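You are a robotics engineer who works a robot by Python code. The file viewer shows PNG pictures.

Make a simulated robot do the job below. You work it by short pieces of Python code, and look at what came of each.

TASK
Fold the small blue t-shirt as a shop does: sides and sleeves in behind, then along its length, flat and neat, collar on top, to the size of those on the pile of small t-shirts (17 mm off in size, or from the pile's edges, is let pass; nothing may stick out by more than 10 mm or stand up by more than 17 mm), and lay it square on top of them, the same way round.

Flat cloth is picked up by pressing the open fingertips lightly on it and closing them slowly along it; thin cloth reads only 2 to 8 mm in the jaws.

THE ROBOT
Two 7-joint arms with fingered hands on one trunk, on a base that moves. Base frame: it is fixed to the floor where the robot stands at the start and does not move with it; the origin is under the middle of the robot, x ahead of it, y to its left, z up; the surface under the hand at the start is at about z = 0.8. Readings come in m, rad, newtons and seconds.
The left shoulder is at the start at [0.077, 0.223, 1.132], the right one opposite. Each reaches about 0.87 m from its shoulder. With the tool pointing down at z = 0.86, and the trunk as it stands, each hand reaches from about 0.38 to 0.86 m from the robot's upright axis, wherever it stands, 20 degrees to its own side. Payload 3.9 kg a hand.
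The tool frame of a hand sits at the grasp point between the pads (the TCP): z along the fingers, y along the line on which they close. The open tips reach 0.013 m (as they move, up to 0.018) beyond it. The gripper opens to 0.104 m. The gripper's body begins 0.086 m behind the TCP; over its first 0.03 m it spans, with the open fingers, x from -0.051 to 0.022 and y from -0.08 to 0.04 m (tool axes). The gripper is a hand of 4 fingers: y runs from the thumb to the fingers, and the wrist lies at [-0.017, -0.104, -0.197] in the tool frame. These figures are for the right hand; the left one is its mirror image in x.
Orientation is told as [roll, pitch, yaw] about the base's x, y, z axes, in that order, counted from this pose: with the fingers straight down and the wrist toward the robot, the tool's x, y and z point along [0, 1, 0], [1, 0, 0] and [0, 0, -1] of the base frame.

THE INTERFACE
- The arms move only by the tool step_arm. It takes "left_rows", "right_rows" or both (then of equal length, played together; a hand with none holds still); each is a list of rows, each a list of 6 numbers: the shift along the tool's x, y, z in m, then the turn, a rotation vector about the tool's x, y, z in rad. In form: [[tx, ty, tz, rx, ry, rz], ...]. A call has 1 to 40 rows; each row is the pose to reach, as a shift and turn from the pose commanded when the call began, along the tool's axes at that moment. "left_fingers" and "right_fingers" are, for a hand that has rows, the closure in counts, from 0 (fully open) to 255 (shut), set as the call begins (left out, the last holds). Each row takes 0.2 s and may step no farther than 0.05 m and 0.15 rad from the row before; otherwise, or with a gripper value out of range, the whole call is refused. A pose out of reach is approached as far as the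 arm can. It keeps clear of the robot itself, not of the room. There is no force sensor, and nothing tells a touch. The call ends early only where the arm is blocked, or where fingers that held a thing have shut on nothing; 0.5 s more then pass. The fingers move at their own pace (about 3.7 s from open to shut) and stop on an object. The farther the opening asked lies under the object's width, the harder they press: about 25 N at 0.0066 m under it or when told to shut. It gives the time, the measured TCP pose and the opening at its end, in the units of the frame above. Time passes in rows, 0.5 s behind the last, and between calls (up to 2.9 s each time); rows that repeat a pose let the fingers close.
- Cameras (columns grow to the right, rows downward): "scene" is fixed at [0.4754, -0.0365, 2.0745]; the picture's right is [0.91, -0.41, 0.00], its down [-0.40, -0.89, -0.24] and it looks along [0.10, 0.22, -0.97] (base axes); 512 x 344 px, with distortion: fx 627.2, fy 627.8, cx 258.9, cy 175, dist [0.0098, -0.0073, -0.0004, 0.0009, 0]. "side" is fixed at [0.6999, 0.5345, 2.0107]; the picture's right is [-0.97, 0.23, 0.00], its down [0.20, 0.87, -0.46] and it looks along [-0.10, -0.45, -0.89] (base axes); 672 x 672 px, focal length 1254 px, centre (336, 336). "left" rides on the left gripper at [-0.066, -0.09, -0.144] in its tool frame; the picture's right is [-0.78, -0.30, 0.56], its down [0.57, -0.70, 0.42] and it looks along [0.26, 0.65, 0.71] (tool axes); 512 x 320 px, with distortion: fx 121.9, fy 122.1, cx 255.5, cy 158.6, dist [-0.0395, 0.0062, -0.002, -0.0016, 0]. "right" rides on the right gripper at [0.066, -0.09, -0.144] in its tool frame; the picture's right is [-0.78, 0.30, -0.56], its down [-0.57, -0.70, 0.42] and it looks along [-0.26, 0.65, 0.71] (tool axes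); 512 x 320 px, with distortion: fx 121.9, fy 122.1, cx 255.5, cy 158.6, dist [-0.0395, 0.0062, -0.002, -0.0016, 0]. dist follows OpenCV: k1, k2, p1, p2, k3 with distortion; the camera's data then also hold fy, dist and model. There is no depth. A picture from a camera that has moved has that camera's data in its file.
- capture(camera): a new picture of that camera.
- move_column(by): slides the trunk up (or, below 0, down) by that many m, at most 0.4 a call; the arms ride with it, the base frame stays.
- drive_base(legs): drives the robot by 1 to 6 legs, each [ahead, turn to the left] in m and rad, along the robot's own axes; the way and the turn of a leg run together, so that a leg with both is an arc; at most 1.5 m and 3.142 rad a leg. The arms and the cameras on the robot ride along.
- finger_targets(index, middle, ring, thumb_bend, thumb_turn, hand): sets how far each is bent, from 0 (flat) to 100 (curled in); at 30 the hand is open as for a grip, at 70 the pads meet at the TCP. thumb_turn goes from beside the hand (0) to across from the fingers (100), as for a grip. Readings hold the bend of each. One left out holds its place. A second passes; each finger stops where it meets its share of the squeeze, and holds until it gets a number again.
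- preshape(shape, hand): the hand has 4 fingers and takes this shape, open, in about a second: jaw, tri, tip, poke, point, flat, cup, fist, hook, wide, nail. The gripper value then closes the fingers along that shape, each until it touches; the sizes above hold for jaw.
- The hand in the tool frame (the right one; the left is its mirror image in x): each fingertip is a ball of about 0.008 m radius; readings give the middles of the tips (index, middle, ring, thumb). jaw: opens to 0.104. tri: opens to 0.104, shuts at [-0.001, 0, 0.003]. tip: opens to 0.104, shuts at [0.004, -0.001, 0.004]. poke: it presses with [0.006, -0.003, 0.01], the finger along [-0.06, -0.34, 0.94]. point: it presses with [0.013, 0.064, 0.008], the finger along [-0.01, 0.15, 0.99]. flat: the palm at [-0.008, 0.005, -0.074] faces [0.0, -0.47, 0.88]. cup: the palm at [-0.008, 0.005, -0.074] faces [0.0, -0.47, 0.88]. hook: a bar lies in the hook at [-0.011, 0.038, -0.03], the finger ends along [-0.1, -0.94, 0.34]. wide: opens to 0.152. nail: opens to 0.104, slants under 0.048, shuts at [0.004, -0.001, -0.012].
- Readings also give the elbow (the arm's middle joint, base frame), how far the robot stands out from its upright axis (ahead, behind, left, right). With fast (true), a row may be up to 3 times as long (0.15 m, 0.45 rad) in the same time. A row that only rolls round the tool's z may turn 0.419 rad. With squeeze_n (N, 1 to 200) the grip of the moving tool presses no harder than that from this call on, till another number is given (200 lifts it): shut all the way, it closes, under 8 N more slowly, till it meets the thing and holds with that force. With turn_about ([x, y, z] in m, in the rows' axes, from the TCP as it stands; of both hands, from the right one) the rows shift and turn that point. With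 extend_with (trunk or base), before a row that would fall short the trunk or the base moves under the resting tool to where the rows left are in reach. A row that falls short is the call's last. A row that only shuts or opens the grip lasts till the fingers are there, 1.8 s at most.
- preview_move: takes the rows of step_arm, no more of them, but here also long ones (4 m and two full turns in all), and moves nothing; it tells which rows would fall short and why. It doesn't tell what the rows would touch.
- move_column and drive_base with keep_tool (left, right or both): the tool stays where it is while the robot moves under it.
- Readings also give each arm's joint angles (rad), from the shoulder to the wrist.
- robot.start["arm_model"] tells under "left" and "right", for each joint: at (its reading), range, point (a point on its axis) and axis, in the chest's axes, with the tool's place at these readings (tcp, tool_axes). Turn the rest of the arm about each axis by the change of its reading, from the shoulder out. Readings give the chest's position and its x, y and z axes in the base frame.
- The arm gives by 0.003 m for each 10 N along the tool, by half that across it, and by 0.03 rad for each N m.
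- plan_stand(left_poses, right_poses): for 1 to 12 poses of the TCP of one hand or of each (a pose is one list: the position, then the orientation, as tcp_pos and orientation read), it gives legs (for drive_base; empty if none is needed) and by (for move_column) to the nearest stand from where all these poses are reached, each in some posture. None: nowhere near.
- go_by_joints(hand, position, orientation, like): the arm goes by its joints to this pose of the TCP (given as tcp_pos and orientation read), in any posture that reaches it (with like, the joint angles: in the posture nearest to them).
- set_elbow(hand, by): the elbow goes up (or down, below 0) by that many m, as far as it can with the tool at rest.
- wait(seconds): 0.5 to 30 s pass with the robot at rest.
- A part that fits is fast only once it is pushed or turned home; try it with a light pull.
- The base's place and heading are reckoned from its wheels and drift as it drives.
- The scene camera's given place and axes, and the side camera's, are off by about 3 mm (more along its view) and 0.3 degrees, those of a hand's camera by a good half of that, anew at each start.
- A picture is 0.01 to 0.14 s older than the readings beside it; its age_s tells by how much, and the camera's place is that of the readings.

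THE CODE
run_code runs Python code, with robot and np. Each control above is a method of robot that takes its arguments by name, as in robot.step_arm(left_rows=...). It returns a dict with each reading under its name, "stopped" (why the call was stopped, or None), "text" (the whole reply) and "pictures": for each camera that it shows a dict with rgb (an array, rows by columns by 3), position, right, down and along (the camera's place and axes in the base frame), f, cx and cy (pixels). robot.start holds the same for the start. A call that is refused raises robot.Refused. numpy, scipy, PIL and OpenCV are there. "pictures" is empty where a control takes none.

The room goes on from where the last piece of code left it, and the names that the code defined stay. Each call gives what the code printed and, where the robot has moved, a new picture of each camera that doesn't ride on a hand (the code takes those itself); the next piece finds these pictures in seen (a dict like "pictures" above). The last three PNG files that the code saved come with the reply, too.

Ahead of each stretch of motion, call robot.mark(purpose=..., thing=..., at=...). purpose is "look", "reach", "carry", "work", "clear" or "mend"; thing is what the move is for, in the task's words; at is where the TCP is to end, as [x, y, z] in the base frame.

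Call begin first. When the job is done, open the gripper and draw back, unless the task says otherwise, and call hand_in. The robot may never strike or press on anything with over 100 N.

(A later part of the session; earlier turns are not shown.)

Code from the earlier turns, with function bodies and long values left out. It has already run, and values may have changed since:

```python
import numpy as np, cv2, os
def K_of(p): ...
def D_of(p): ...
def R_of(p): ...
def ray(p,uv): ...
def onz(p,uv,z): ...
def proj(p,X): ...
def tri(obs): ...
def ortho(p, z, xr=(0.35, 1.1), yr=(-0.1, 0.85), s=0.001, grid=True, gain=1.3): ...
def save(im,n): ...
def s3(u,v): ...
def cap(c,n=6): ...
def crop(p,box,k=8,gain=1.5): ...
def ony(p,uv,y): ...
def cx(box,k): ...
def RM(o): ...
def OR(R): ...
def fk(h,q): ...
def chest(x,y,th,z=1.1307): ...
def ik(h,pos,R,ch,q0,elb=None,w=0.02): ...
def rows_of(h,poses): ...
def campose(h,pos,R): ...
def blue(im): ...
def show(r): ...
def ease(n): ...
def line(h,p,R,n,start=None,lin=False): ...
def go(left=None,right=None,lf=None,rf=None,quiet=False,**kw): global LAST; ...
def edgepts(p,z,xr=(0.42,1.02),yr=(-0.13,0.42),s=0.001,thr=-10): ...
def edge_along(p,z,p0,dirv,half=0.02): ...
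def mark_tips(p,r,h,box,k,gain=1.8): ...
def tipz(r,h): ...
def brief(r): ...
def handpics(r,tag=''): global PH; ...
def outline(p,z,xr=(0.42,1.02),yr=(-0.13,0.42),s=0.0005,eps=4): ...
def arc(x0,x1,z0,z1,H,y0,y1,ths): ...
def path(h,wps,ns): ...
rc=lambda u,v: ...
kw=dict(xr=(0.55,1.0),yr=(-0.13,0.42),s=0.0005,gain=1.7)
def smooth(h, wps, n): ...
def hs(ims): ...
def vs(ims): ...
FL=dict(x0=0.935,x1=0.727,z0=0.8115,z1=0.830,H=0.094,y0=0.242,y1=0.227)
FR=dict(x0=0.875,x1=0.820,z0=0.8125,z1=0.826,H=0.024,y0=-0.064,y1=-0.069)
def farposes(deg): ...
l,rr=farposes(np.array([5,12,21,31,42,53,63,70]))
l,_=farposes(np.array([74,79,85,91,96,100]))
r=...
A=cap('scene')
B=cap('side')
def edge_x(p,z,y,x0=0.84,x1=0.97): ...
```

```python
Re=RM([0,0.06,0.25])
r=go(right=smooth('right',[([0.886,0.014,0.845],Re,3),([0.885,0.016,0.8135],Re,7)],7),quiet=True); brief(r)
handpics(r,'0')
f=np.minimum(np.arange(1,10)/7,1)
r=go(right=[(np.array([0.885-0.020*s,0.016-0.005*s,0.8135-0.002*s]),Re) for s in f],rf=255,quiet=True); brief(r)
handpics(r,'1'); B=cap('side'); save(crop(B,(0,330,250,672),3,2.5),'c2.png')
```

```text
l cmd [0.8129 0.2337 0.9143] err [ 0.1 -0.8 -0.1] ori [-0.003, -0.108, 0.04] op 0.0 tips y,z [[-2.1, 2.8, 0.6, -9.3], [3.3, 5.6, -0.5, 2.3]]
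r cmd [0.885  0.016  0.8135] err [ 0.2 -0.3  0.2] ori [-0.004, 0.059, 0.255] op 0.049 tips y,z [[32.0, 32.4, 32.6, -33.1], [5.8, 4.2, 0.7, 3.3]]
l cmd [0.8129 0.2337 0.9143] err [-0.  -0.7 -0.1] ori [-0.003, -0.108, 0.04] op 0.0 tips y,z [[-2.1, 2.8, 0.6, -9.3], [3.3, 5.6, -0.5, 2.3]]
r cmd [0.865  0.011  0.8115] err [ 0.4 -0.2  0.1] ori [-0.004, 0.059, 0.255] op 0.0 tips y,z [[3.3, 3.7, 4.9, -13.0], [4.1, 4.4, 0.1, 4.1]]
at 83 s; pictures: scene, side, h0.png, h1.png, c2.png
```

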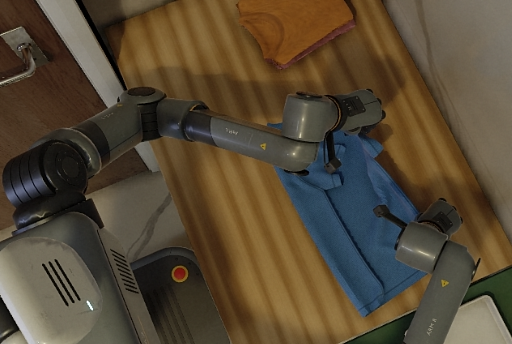

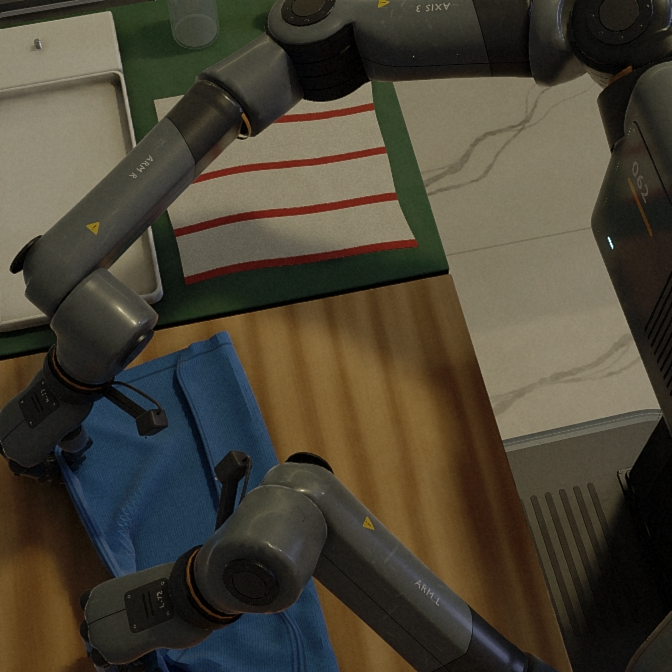

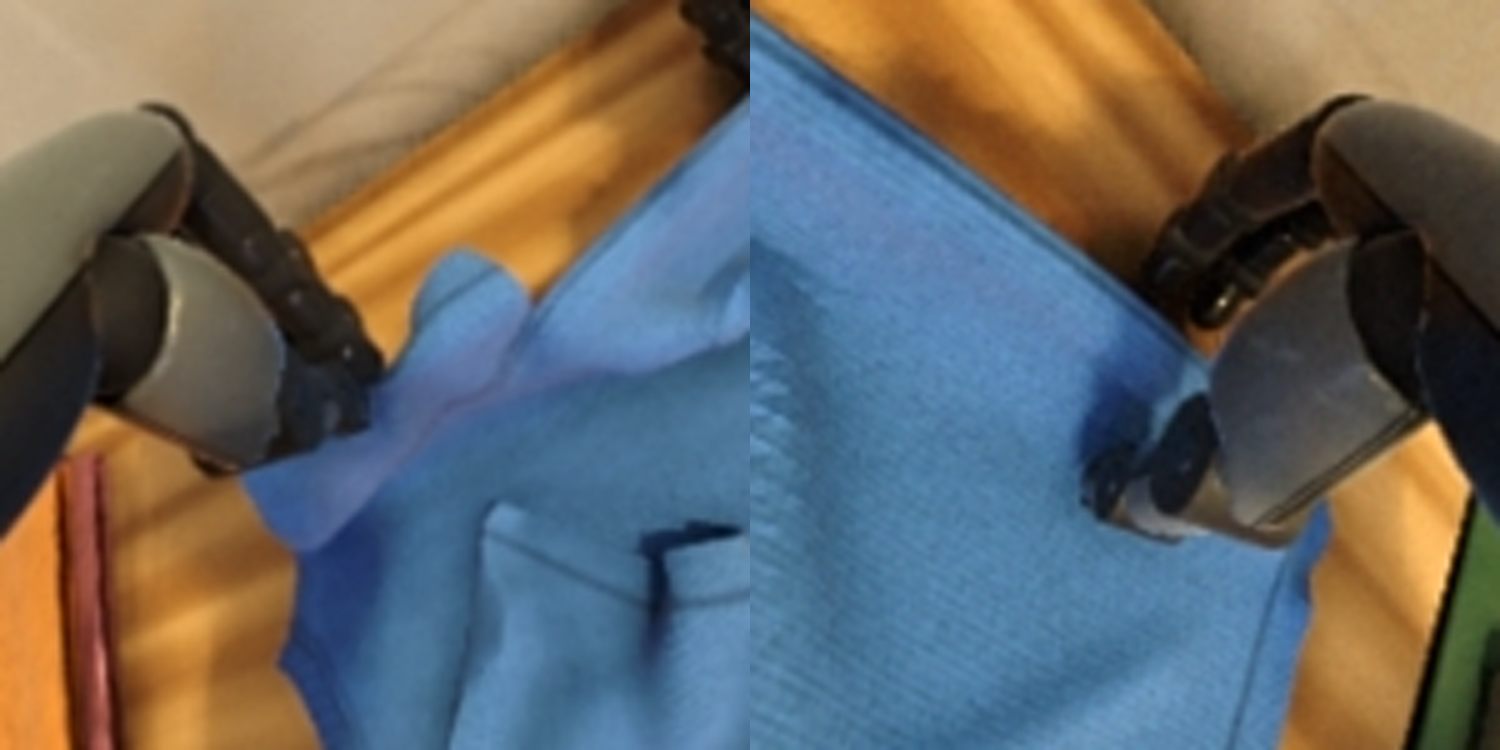

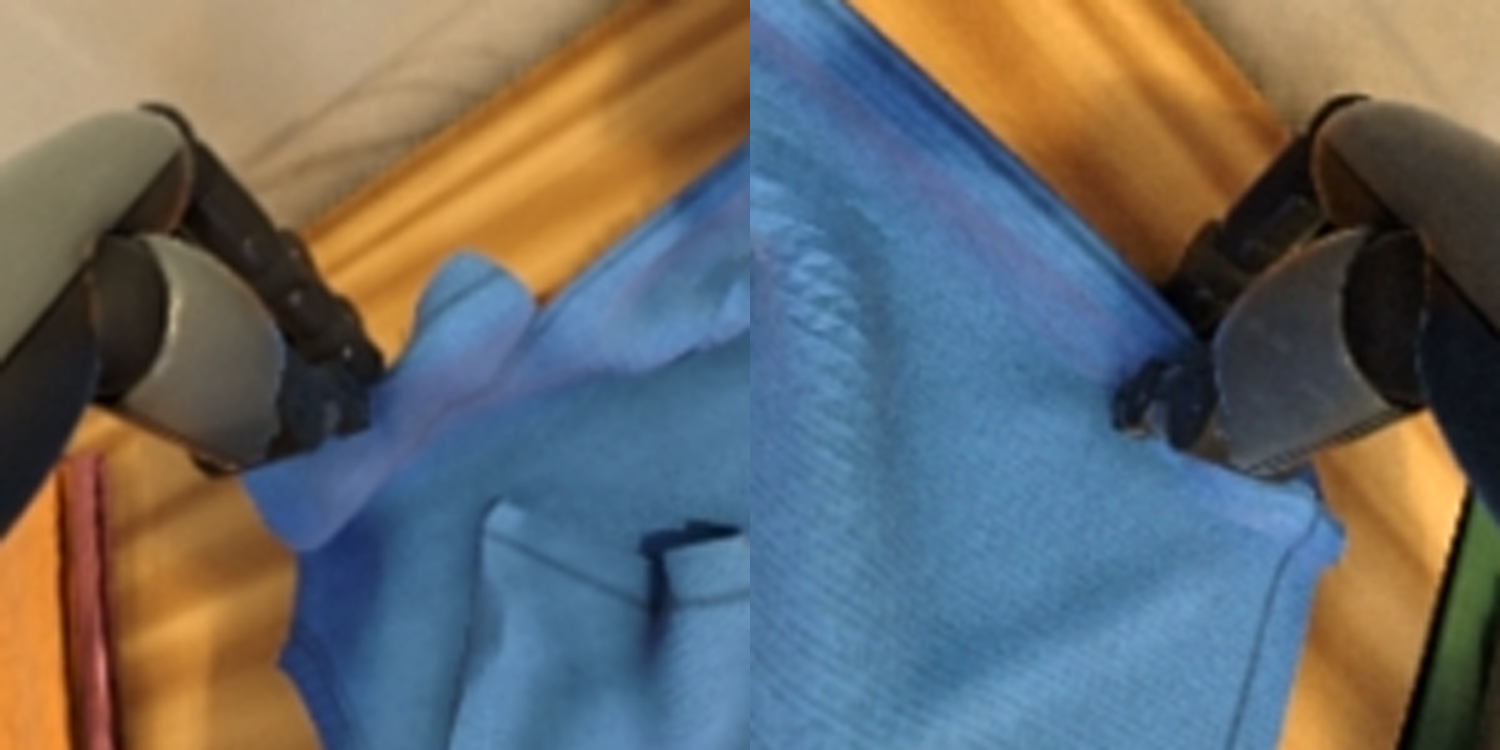

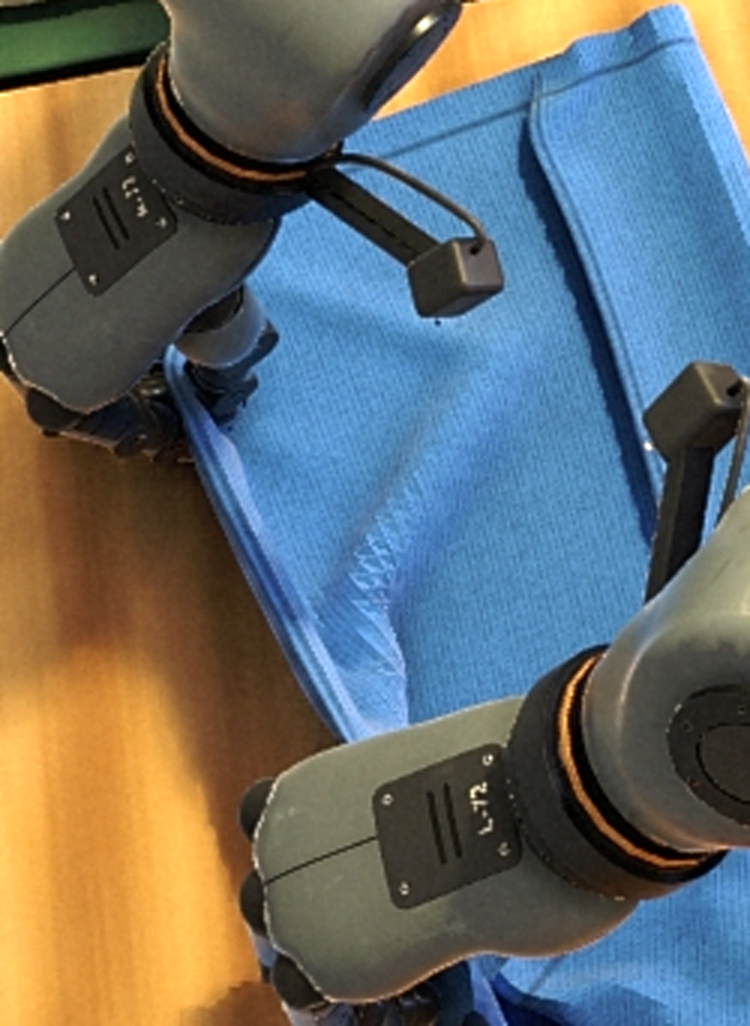

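```python
robot.mark(purpose='work',thing='small blue t-shirt, far side and sleeve',at=[0.812,-0.014,0.828])
r=go(right=smooth('right',[([0.873,0.001,0.823],RM([0,0.03,0.18]),3),([0.868,-0.008,0.838],RM([0,0,0.12]),5),([0.85,-0.011,0.849],RM([0,-0.1,0.09]),7),([0.838,-0.012,0.850],RM([0,-0.15,0.08]),8)],8),quiet=True); brief(r)
handpics(r); A=cap('scene'); B=cap('side')
save(vs([crop(PH['left'],(150,20,512,260),3,1.8),crop(PH['right'],(0,30,362,300),3,1.8)]),'c3.png')
save(ortho(A,0.80,**kw),'c1.png'); save(crop(B,(0,330,250,672),3,2.5),'c2.png')
```

```text
l cmd [0.8129 0.2337 0.9143] err [ 0.5 -0.6 -0.4] ori [-0.003, -0.108, 0.04] op 0.0 tips y,z [[-2.1, 2.8, 0.6, -9.3], [3.3, 5.6, -0.5, 2.3]]
r cmd [ 0.838 -0.012  0.85 ] err [ 0.2 -0.4 -0.5] ori [0.0, -0.15, 0.084] op 0.0 tips y,z [[3.3, 4.4, 0.0, -9.6], [4.1, 4.6, -0.1, 2.8]]
at 85 s; pictures: scene, side, c3.png, c1.png, c2.png
```

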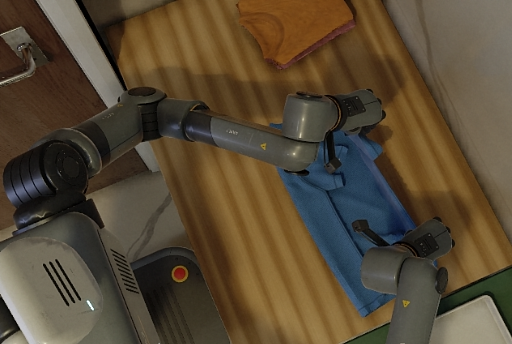

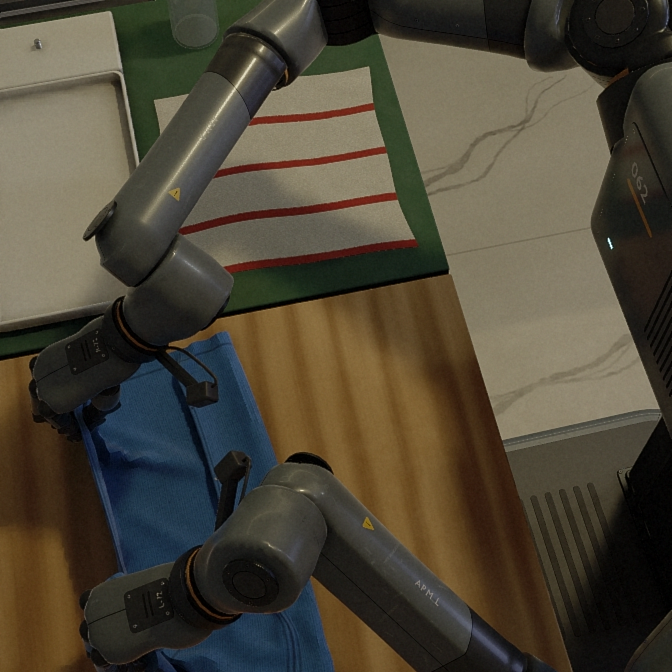

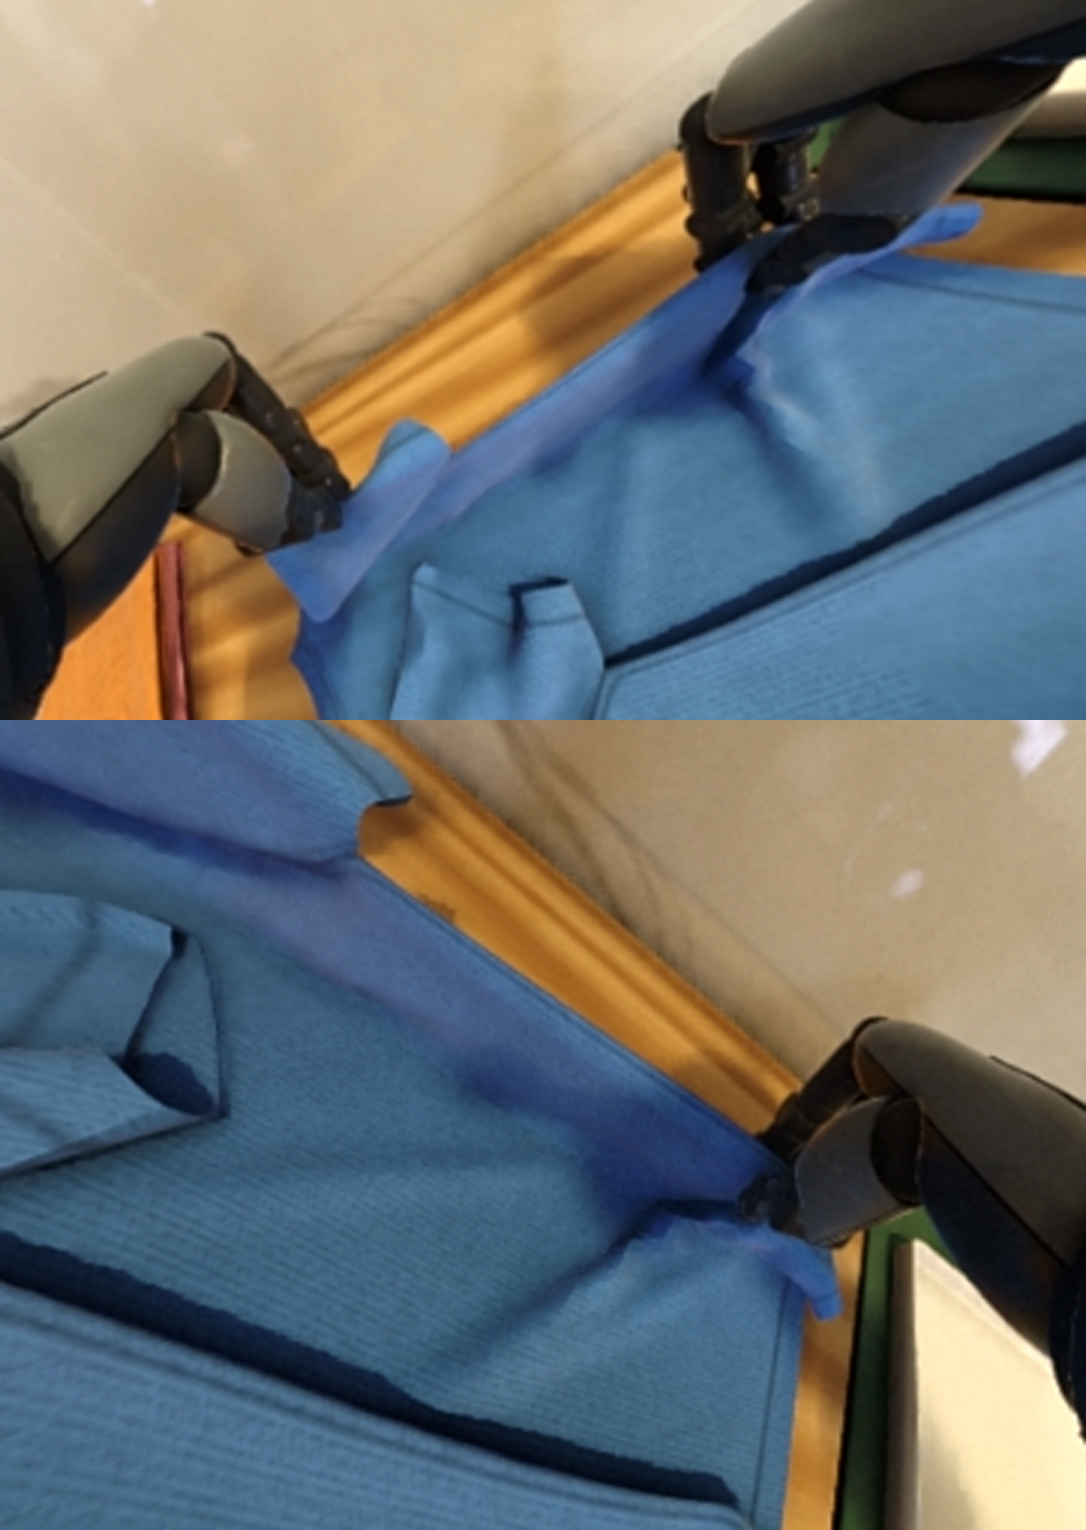

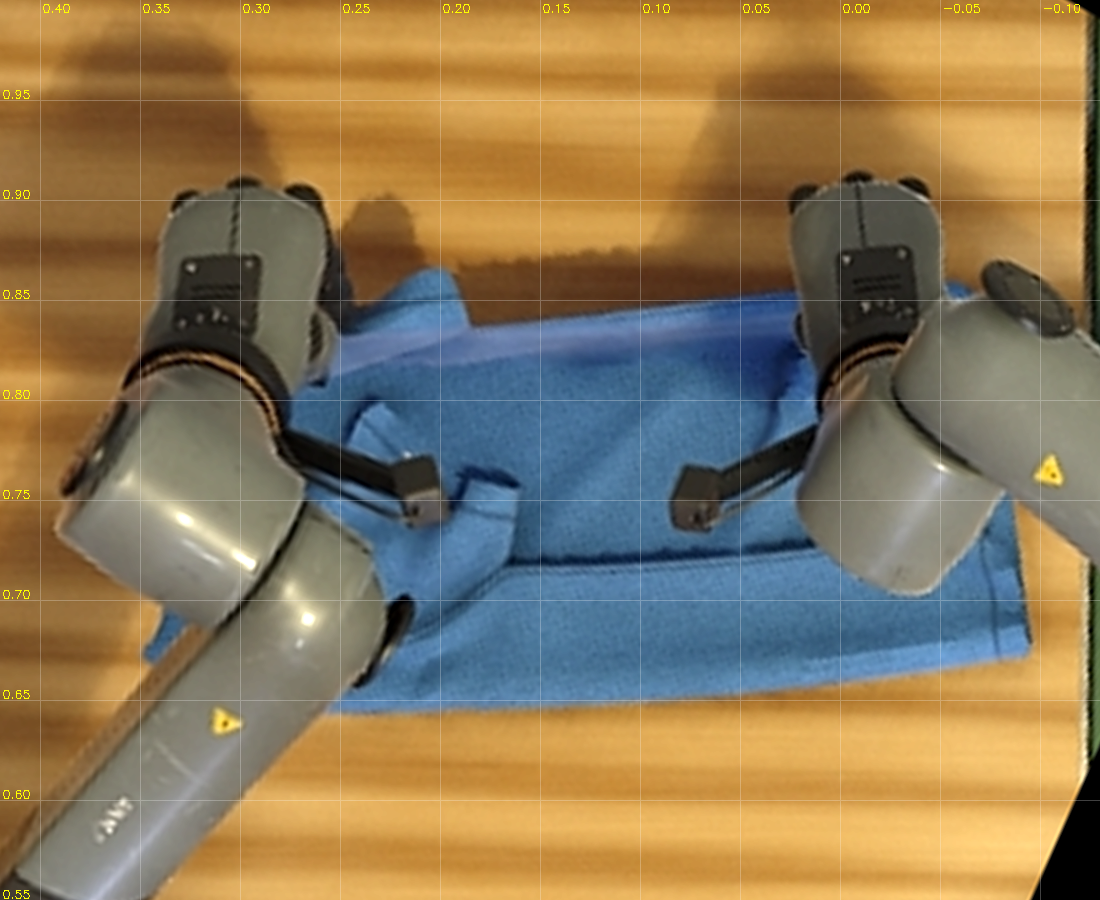

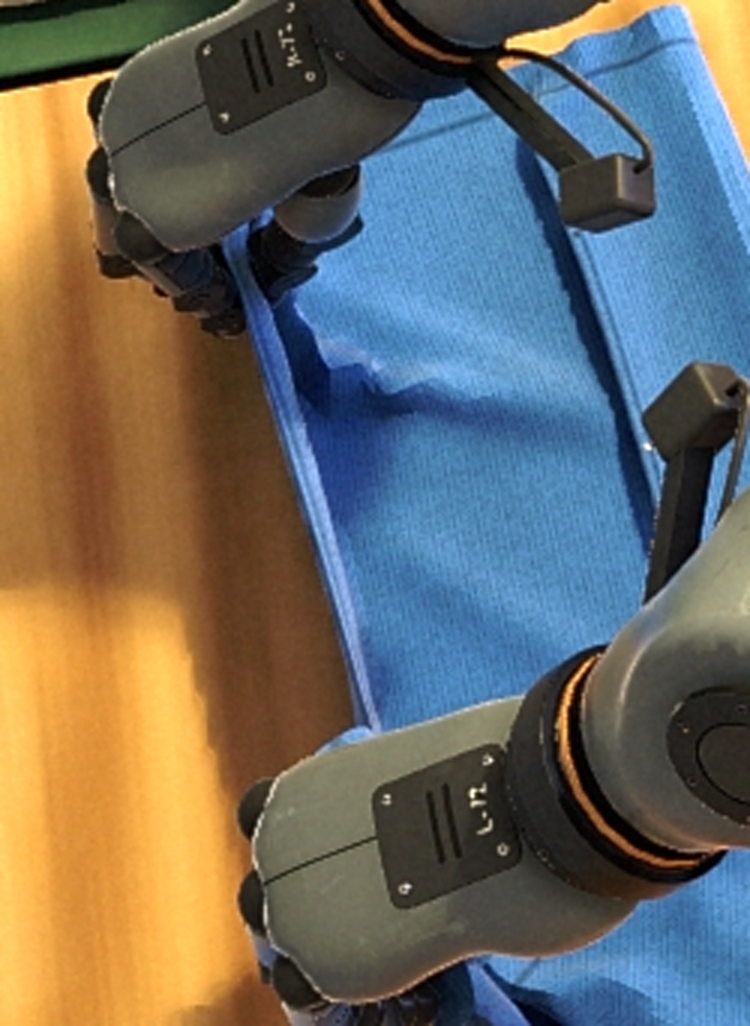

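```python
l,_=farposes(np.linspace(100,158,8)[1:])
rr=smooth('right',[([0.824,-0.013,0.846],RM([0,-0.32,0.08]),3.5),([0.814,-0.014,0.836],RM([0,-0.5,0.08]),7)],7)
r=go(left=l,right=rr,quiet=True); brief(r); show(r)
handpics(r); A=cap('scene'); B=cap('side')
save(vs([crop(PH['left'],(150,20,512,260),3,1.8),crop(PH['right'],(0,30,362,300),3,1.8)]),'c3.png')
save(ortho(A,0.803,**kw),'c1.png'); save(ortho(B,0.809,**kw),'c2.png')
```

```text
l cmd [0.7346 0.2288 0.863 ] err [0.2 0.9 0.4] ori [0.0, -0.245, 0.262] op 0.0 tips y,z [[-1.2, 3.9, 0.6, -9.3], [3.4, 5.3, -0.5, 2.3]]
r cmd [ 0.814 -0.014  0.836] err [-0.1  0.2  0.4] ori [-0.002, -0.503, 0.085] op 0.0 tips y,z [[3.3, 4.4, 0.0, -9.4], [4.1, 4.6, -0.1, 3.3]]
left tcp [0.7348 0.2297 0.8634] err mm [0.2 0.9 0.4] ori [0.0, -0.245, 0.262] open 0.0 bend [71.0, 70.0, 72.0, 70.0, 100.0] elbow [0.3598, 0.4322, 0.892]
right tcp [ 0.8139 -0.0138  0.8364] err mm [-0.1  0.2  0.4] ori [-0.002, -0.503, 0.085] open 0.0 bend [70.0, 71.0, 72.0, 70.0, 100.0] elbow [0.5431, -0.1462, 1.2778]
stopped None t 89.5 chest [0.1888, 0.0777, 1.132] out [0.66, 0.24, 0.43, 0.29]
at 90 s; pictures: scene, side, c3.png, c1.png, c2.png
```

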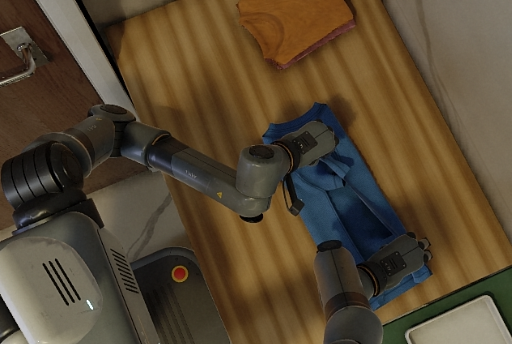

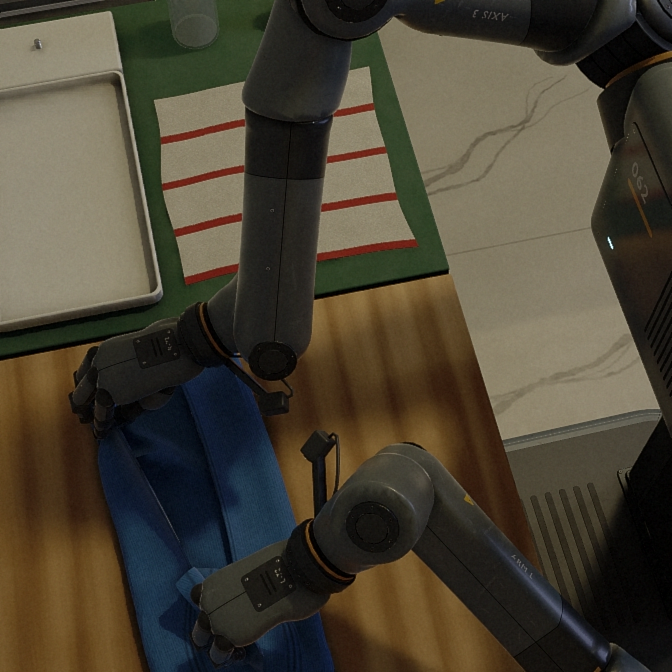

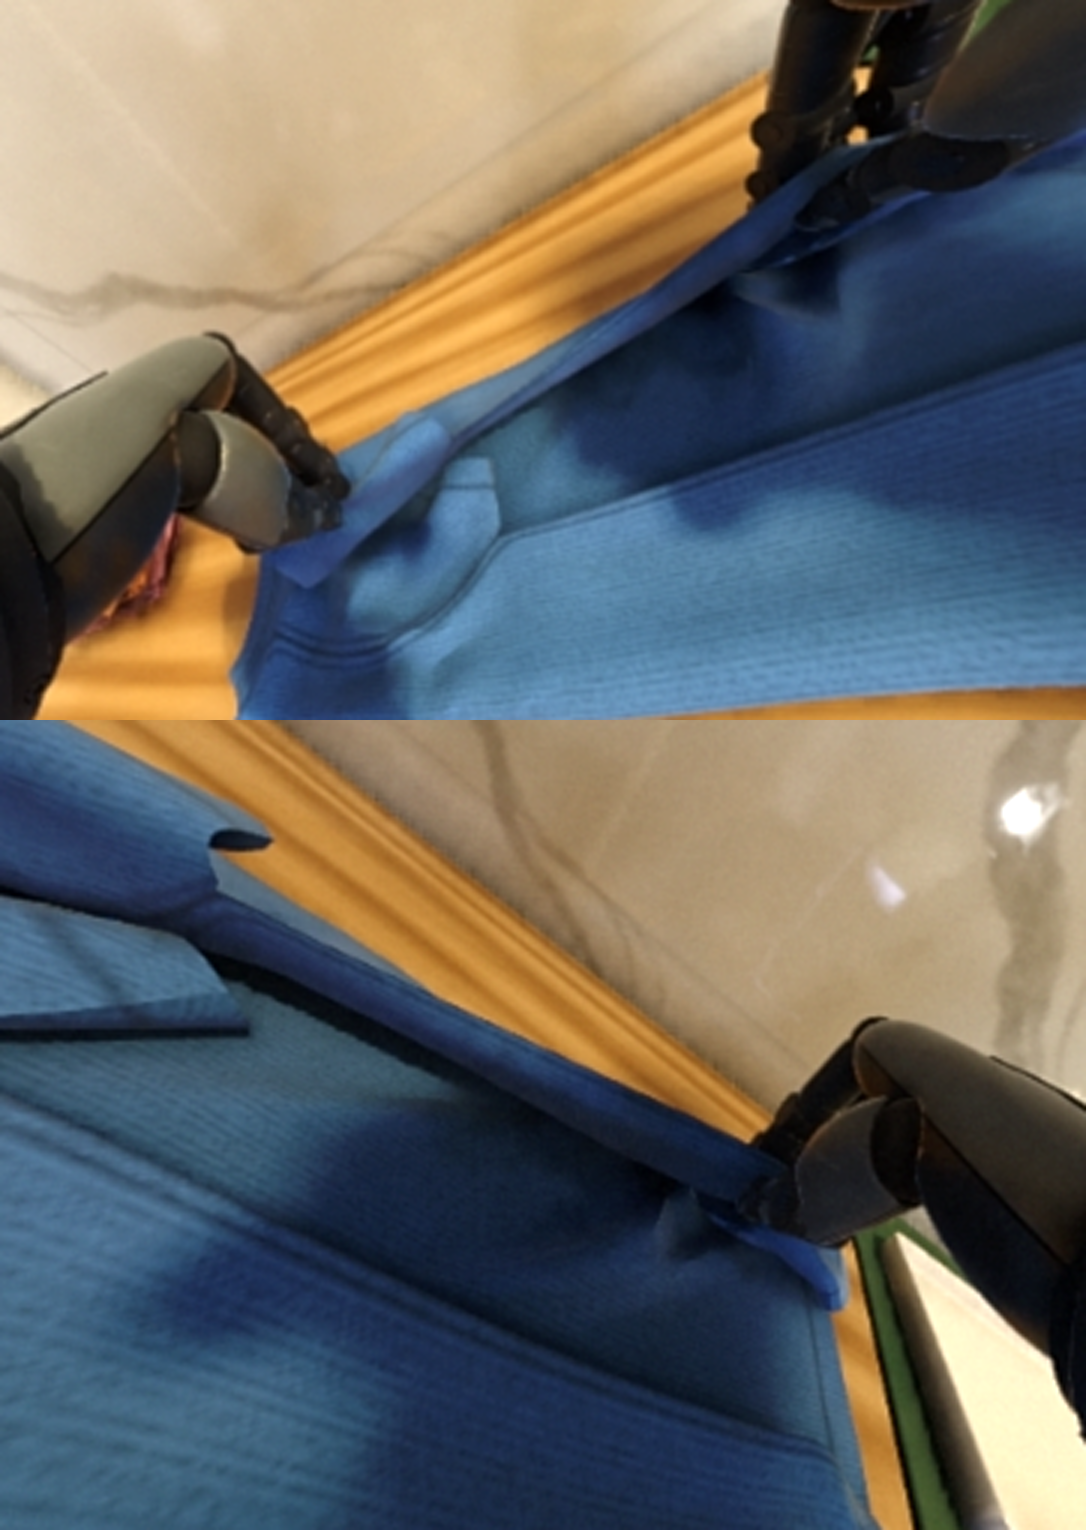

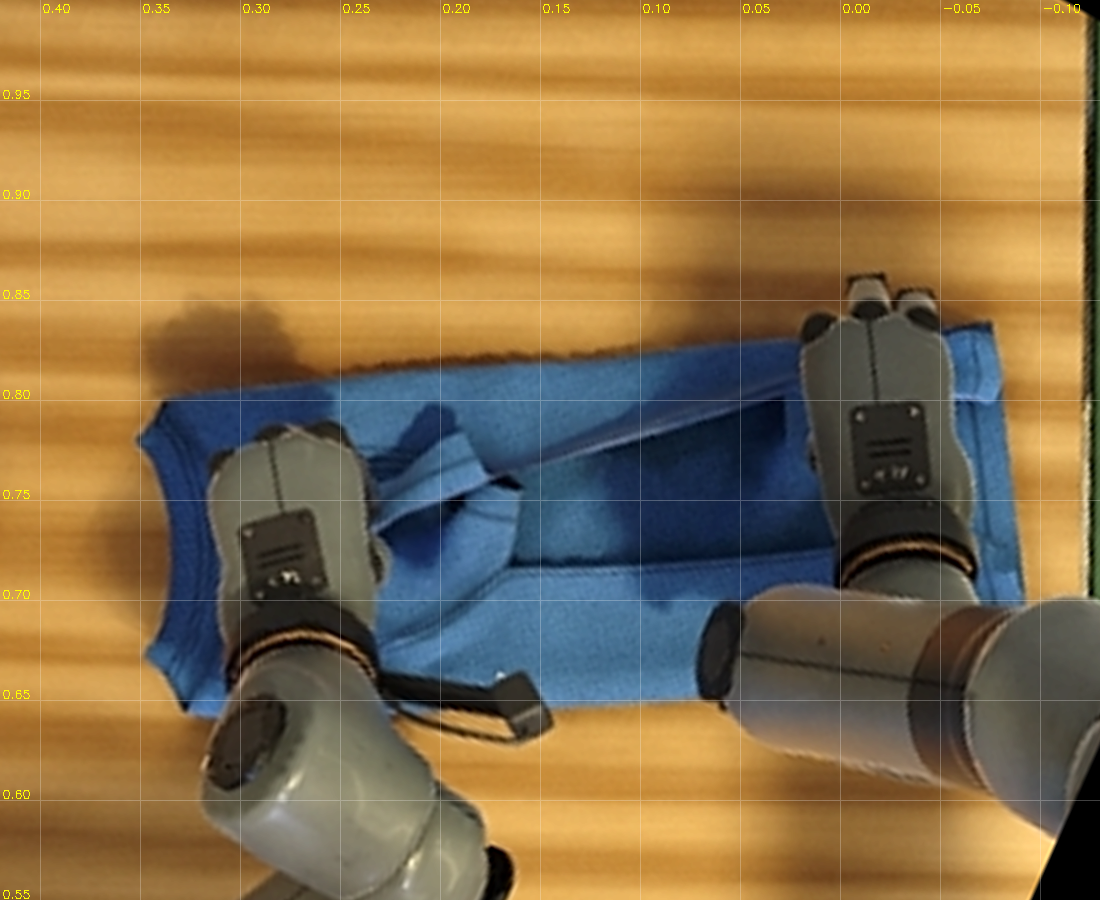

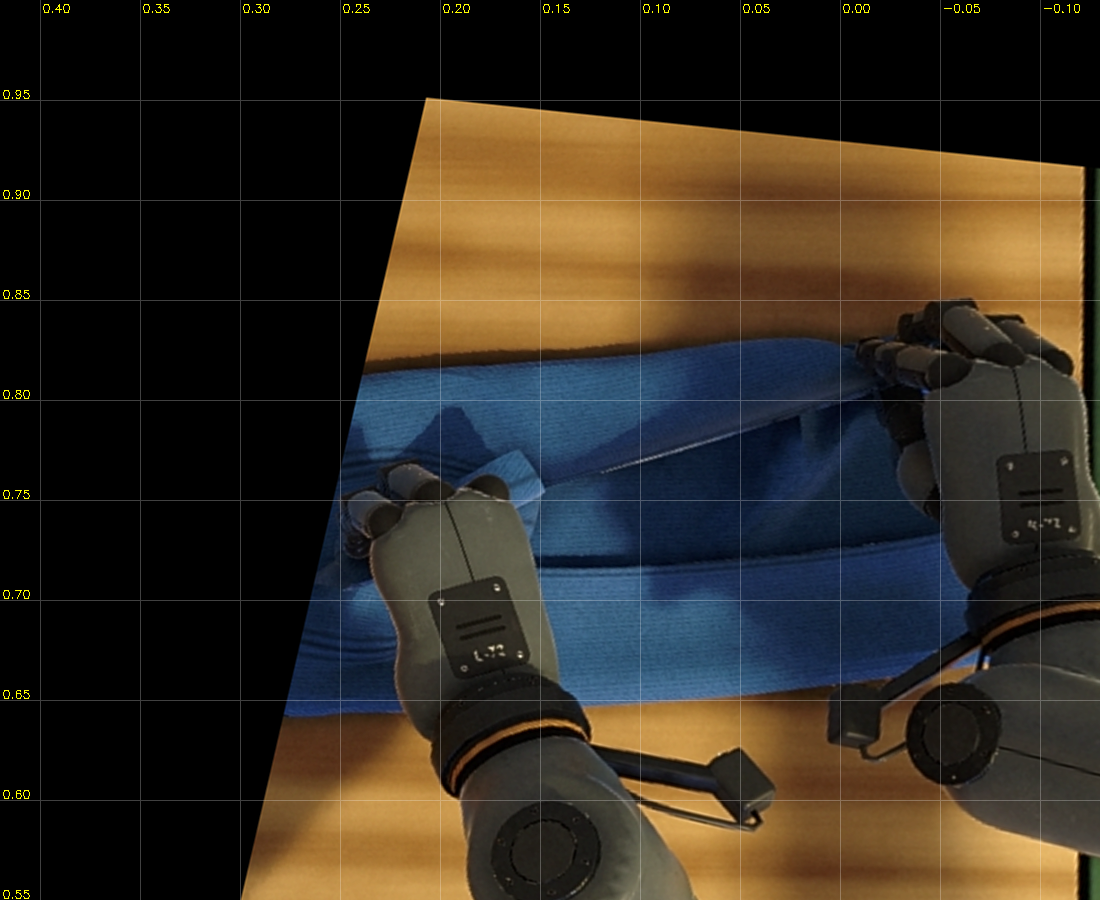

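```python
r=go(left=line('left',[0.738,0.231,0.832],RM([0,-0.25,0.28]),4),right=line('right',[0.817,-0.014,0.828],RM([0,-0.5,0.08]),4),quiet=True); brief(r)
robot.mark(purpose='clear',thing='small blue t-shirt, far side and sleeve',at=[0.72,0.23,0.88])
lw=[([0.734,0.230,0.833],RM([0,-0.2,0.28]),3),([0.722,0.228,0.842],RM([0,-0.1,0.25]),6),([0.715,0.228,0.885],RM([0,0,0.15]),10)]
rw=[([0.808,-0.014,0.830],RM([0,-0.4,0.08]),3),([0.778,-0.015,0.834],RM([0,-0.15,0.08]),6.5),([0.765,-0.016,0.88],RM([0,0,0.08]),10)]
r=go(left=smooth('left',lw,10),right=smooth('right',rw,10),lf=205,rf=200,quiet=True); brief(r); show(r)
handpics(r); A=cap('scene'); B=cap('side')
save(vs([crop(PH['left'],(150,60,512,300),3,1.8),crop(PH['right'],(0,60,362,320),3,1.8)]),'c3.png')
save(ortho(A,0.803,**kw),'c1.png'); save(ortho(B,0.809,**kw),'c2.png')
```

```text
l cmd [0.738 0.231 0.832] err [ 0.8 -0.3  0. ] ori [-0.005, -0.251, 0.279] op 0.0 tips y,z [[-1.2, 3.9, 0.6, -10.1], [3.4, 5.3, -0.5, 3.2]]
r cmd [ 0.817 -0.014  0.828] err [ 0.4 -0.5  0. ] ori [-0.002, -0.501, 0.086] op 0.0 tips y,z [[3.3, 4.4, 0.0, -9.4], [4.1, 4.6, -0.1, 3.3]]
l cmd [0.715 0.228 0.885] err [ 0.6 -0.7  0.3] ori [0.003, -0.002, 0.148] op 0.0216 tips y,z [[17.0, 17.8, 18.2, -18.9], [3.5, 3.6, 0.9, 3.4]]
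r cmd [ 0.765 -0.016  0.88 ] err [-0.3 -1.2 -0.4] ori [-0.004, -0.003, 0.079] op 0.0234 tips y,z [[18.4, 18.9, 18.3, -19.8], [3.9, 3.7, -0.4, 3.3]]
left tcp [0.7156 0.2273 0.8853] err mm [ 0.6 -0.7  0.3] ori [0.003, -0.002, 0.148] open 0.0216 bend [62.0, 62.0, 62.0, 62.0, 100.0] elbow [0.386, 0.423, 0.899]
right tcp [ 0.7647 -0.0172  0.8796] err mm [-0.3 -1.2 -0.4] ori [-0.004, -0.003, 0.079] open 0.0234 bend [61.0, 62.0, 61.0, 61.0, 100.0] elbow [0.5053, -0.2339, 1.3128]
stopped None t 94.0 chest [0.1888, 0.0776, 1.1322] out [0.64, 0.24, 0.42, 0.39]
at 94 s; pictures: scene, side, c3.png, c1.png, c2.png
```

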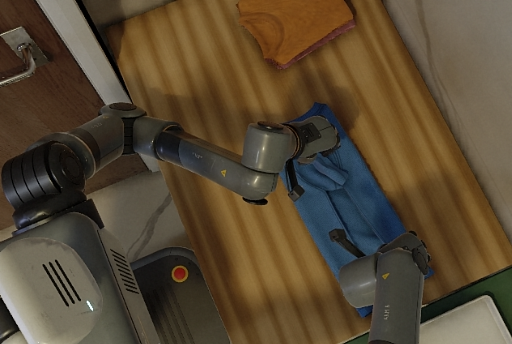

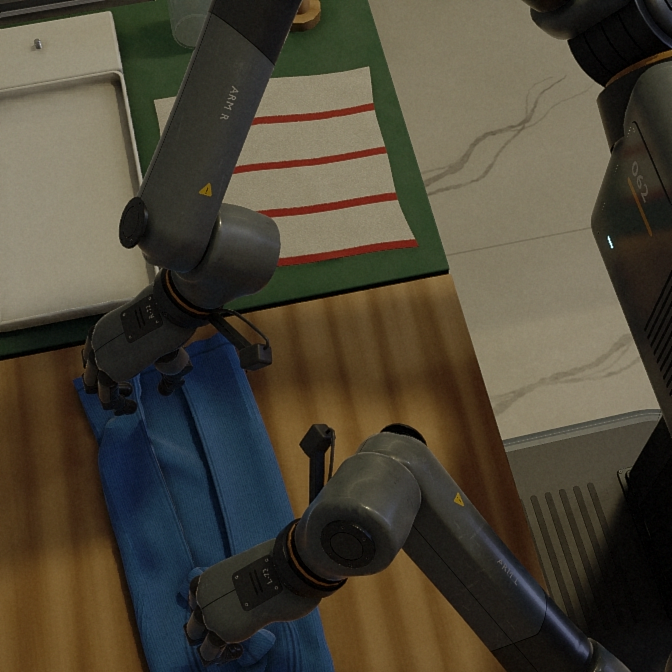

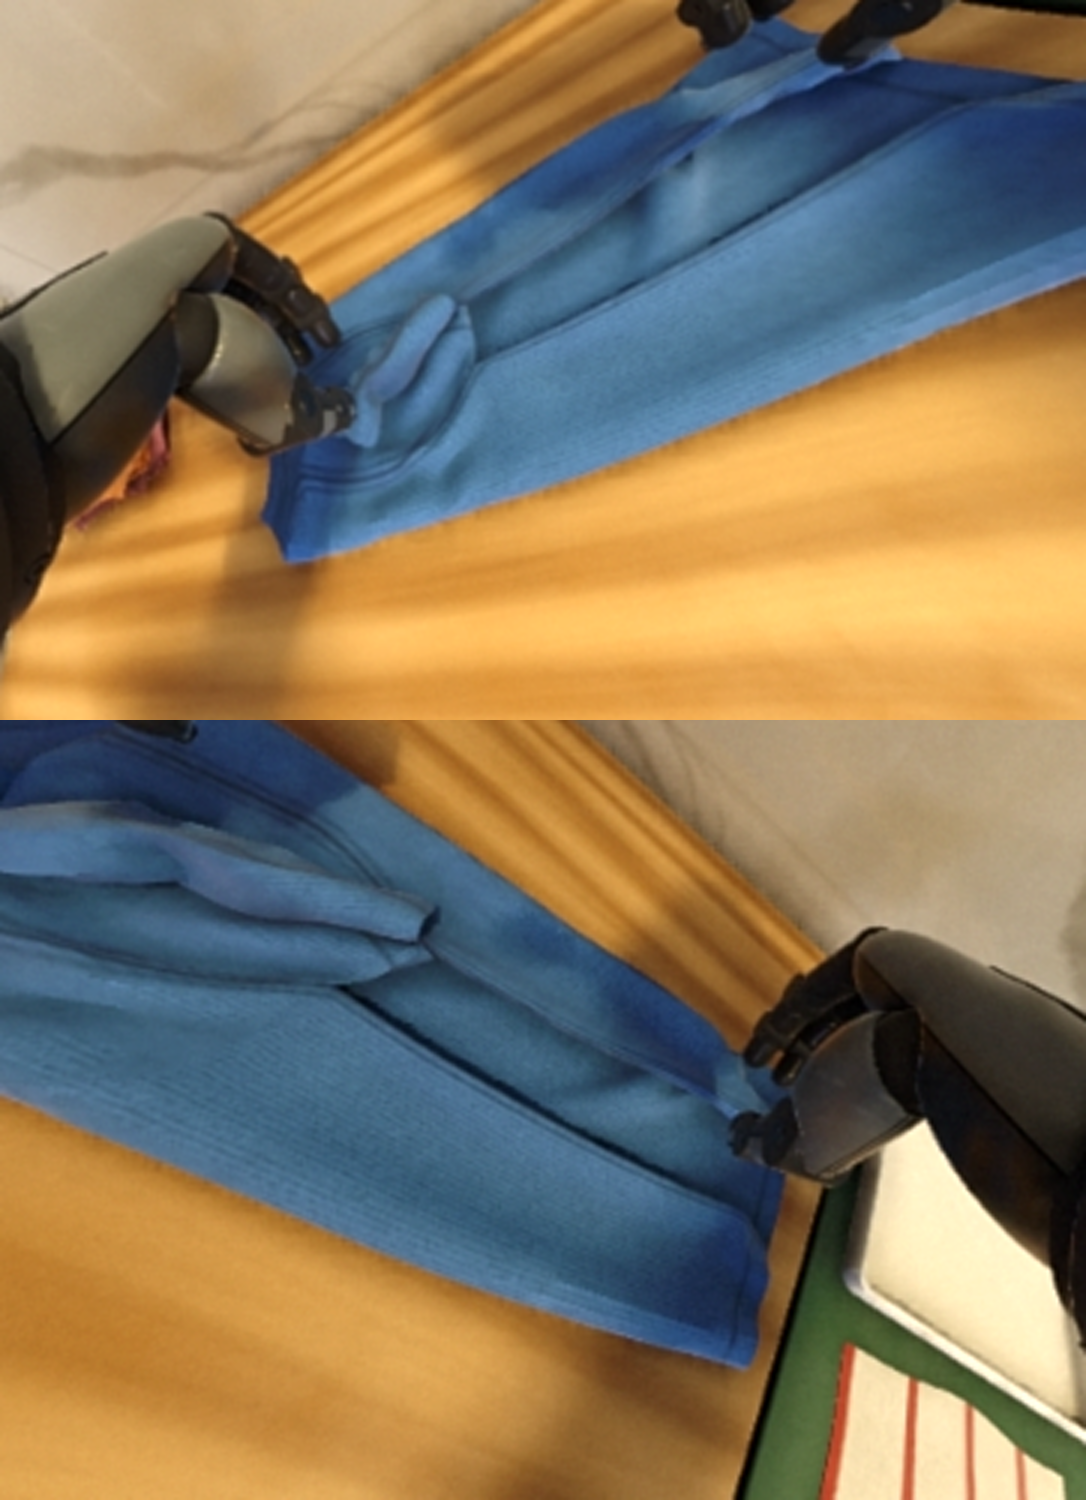

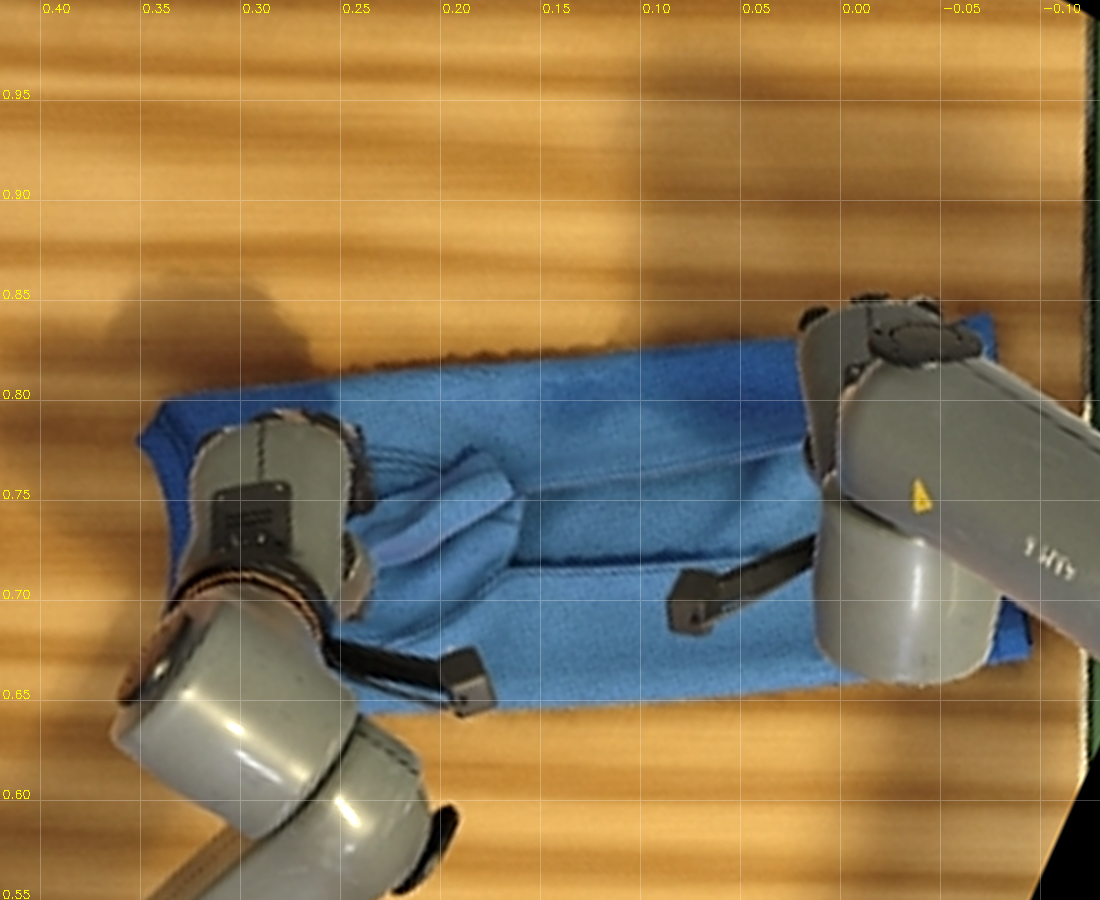

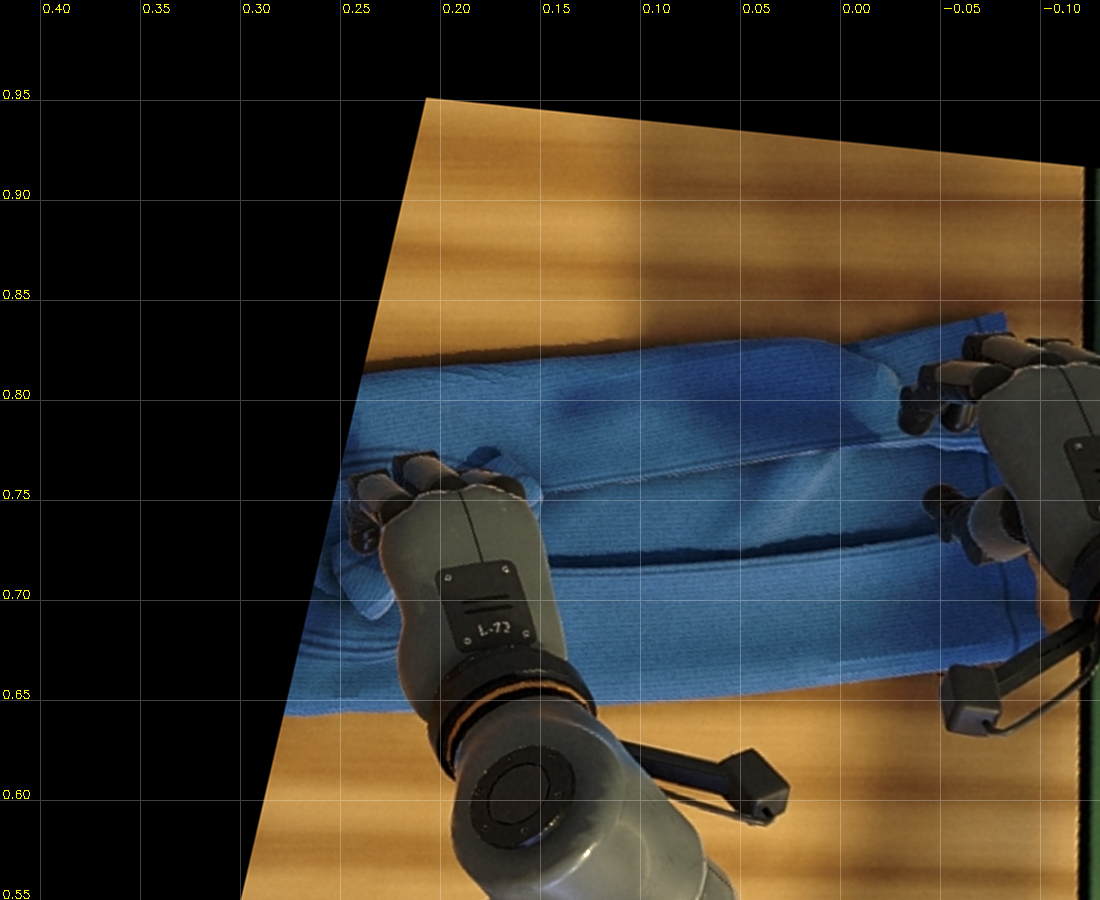

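```python
save(hs([crop(PH['left'],(240,140,330,230),8,1.7),crop(PH['right'],(0,60,160,150),8,1.8)]),'c3.png')
save(hs([crop(B,(160,560,300,672),6,2.8),crop(A,(290,120,374,204),8,2.0)]),'c2.png')
save(crop(B,(60,330,260,480),6,3.0),'c1.png')
```

```text
at 94 s; pictures: c3.png, c2.png, c1.png
```

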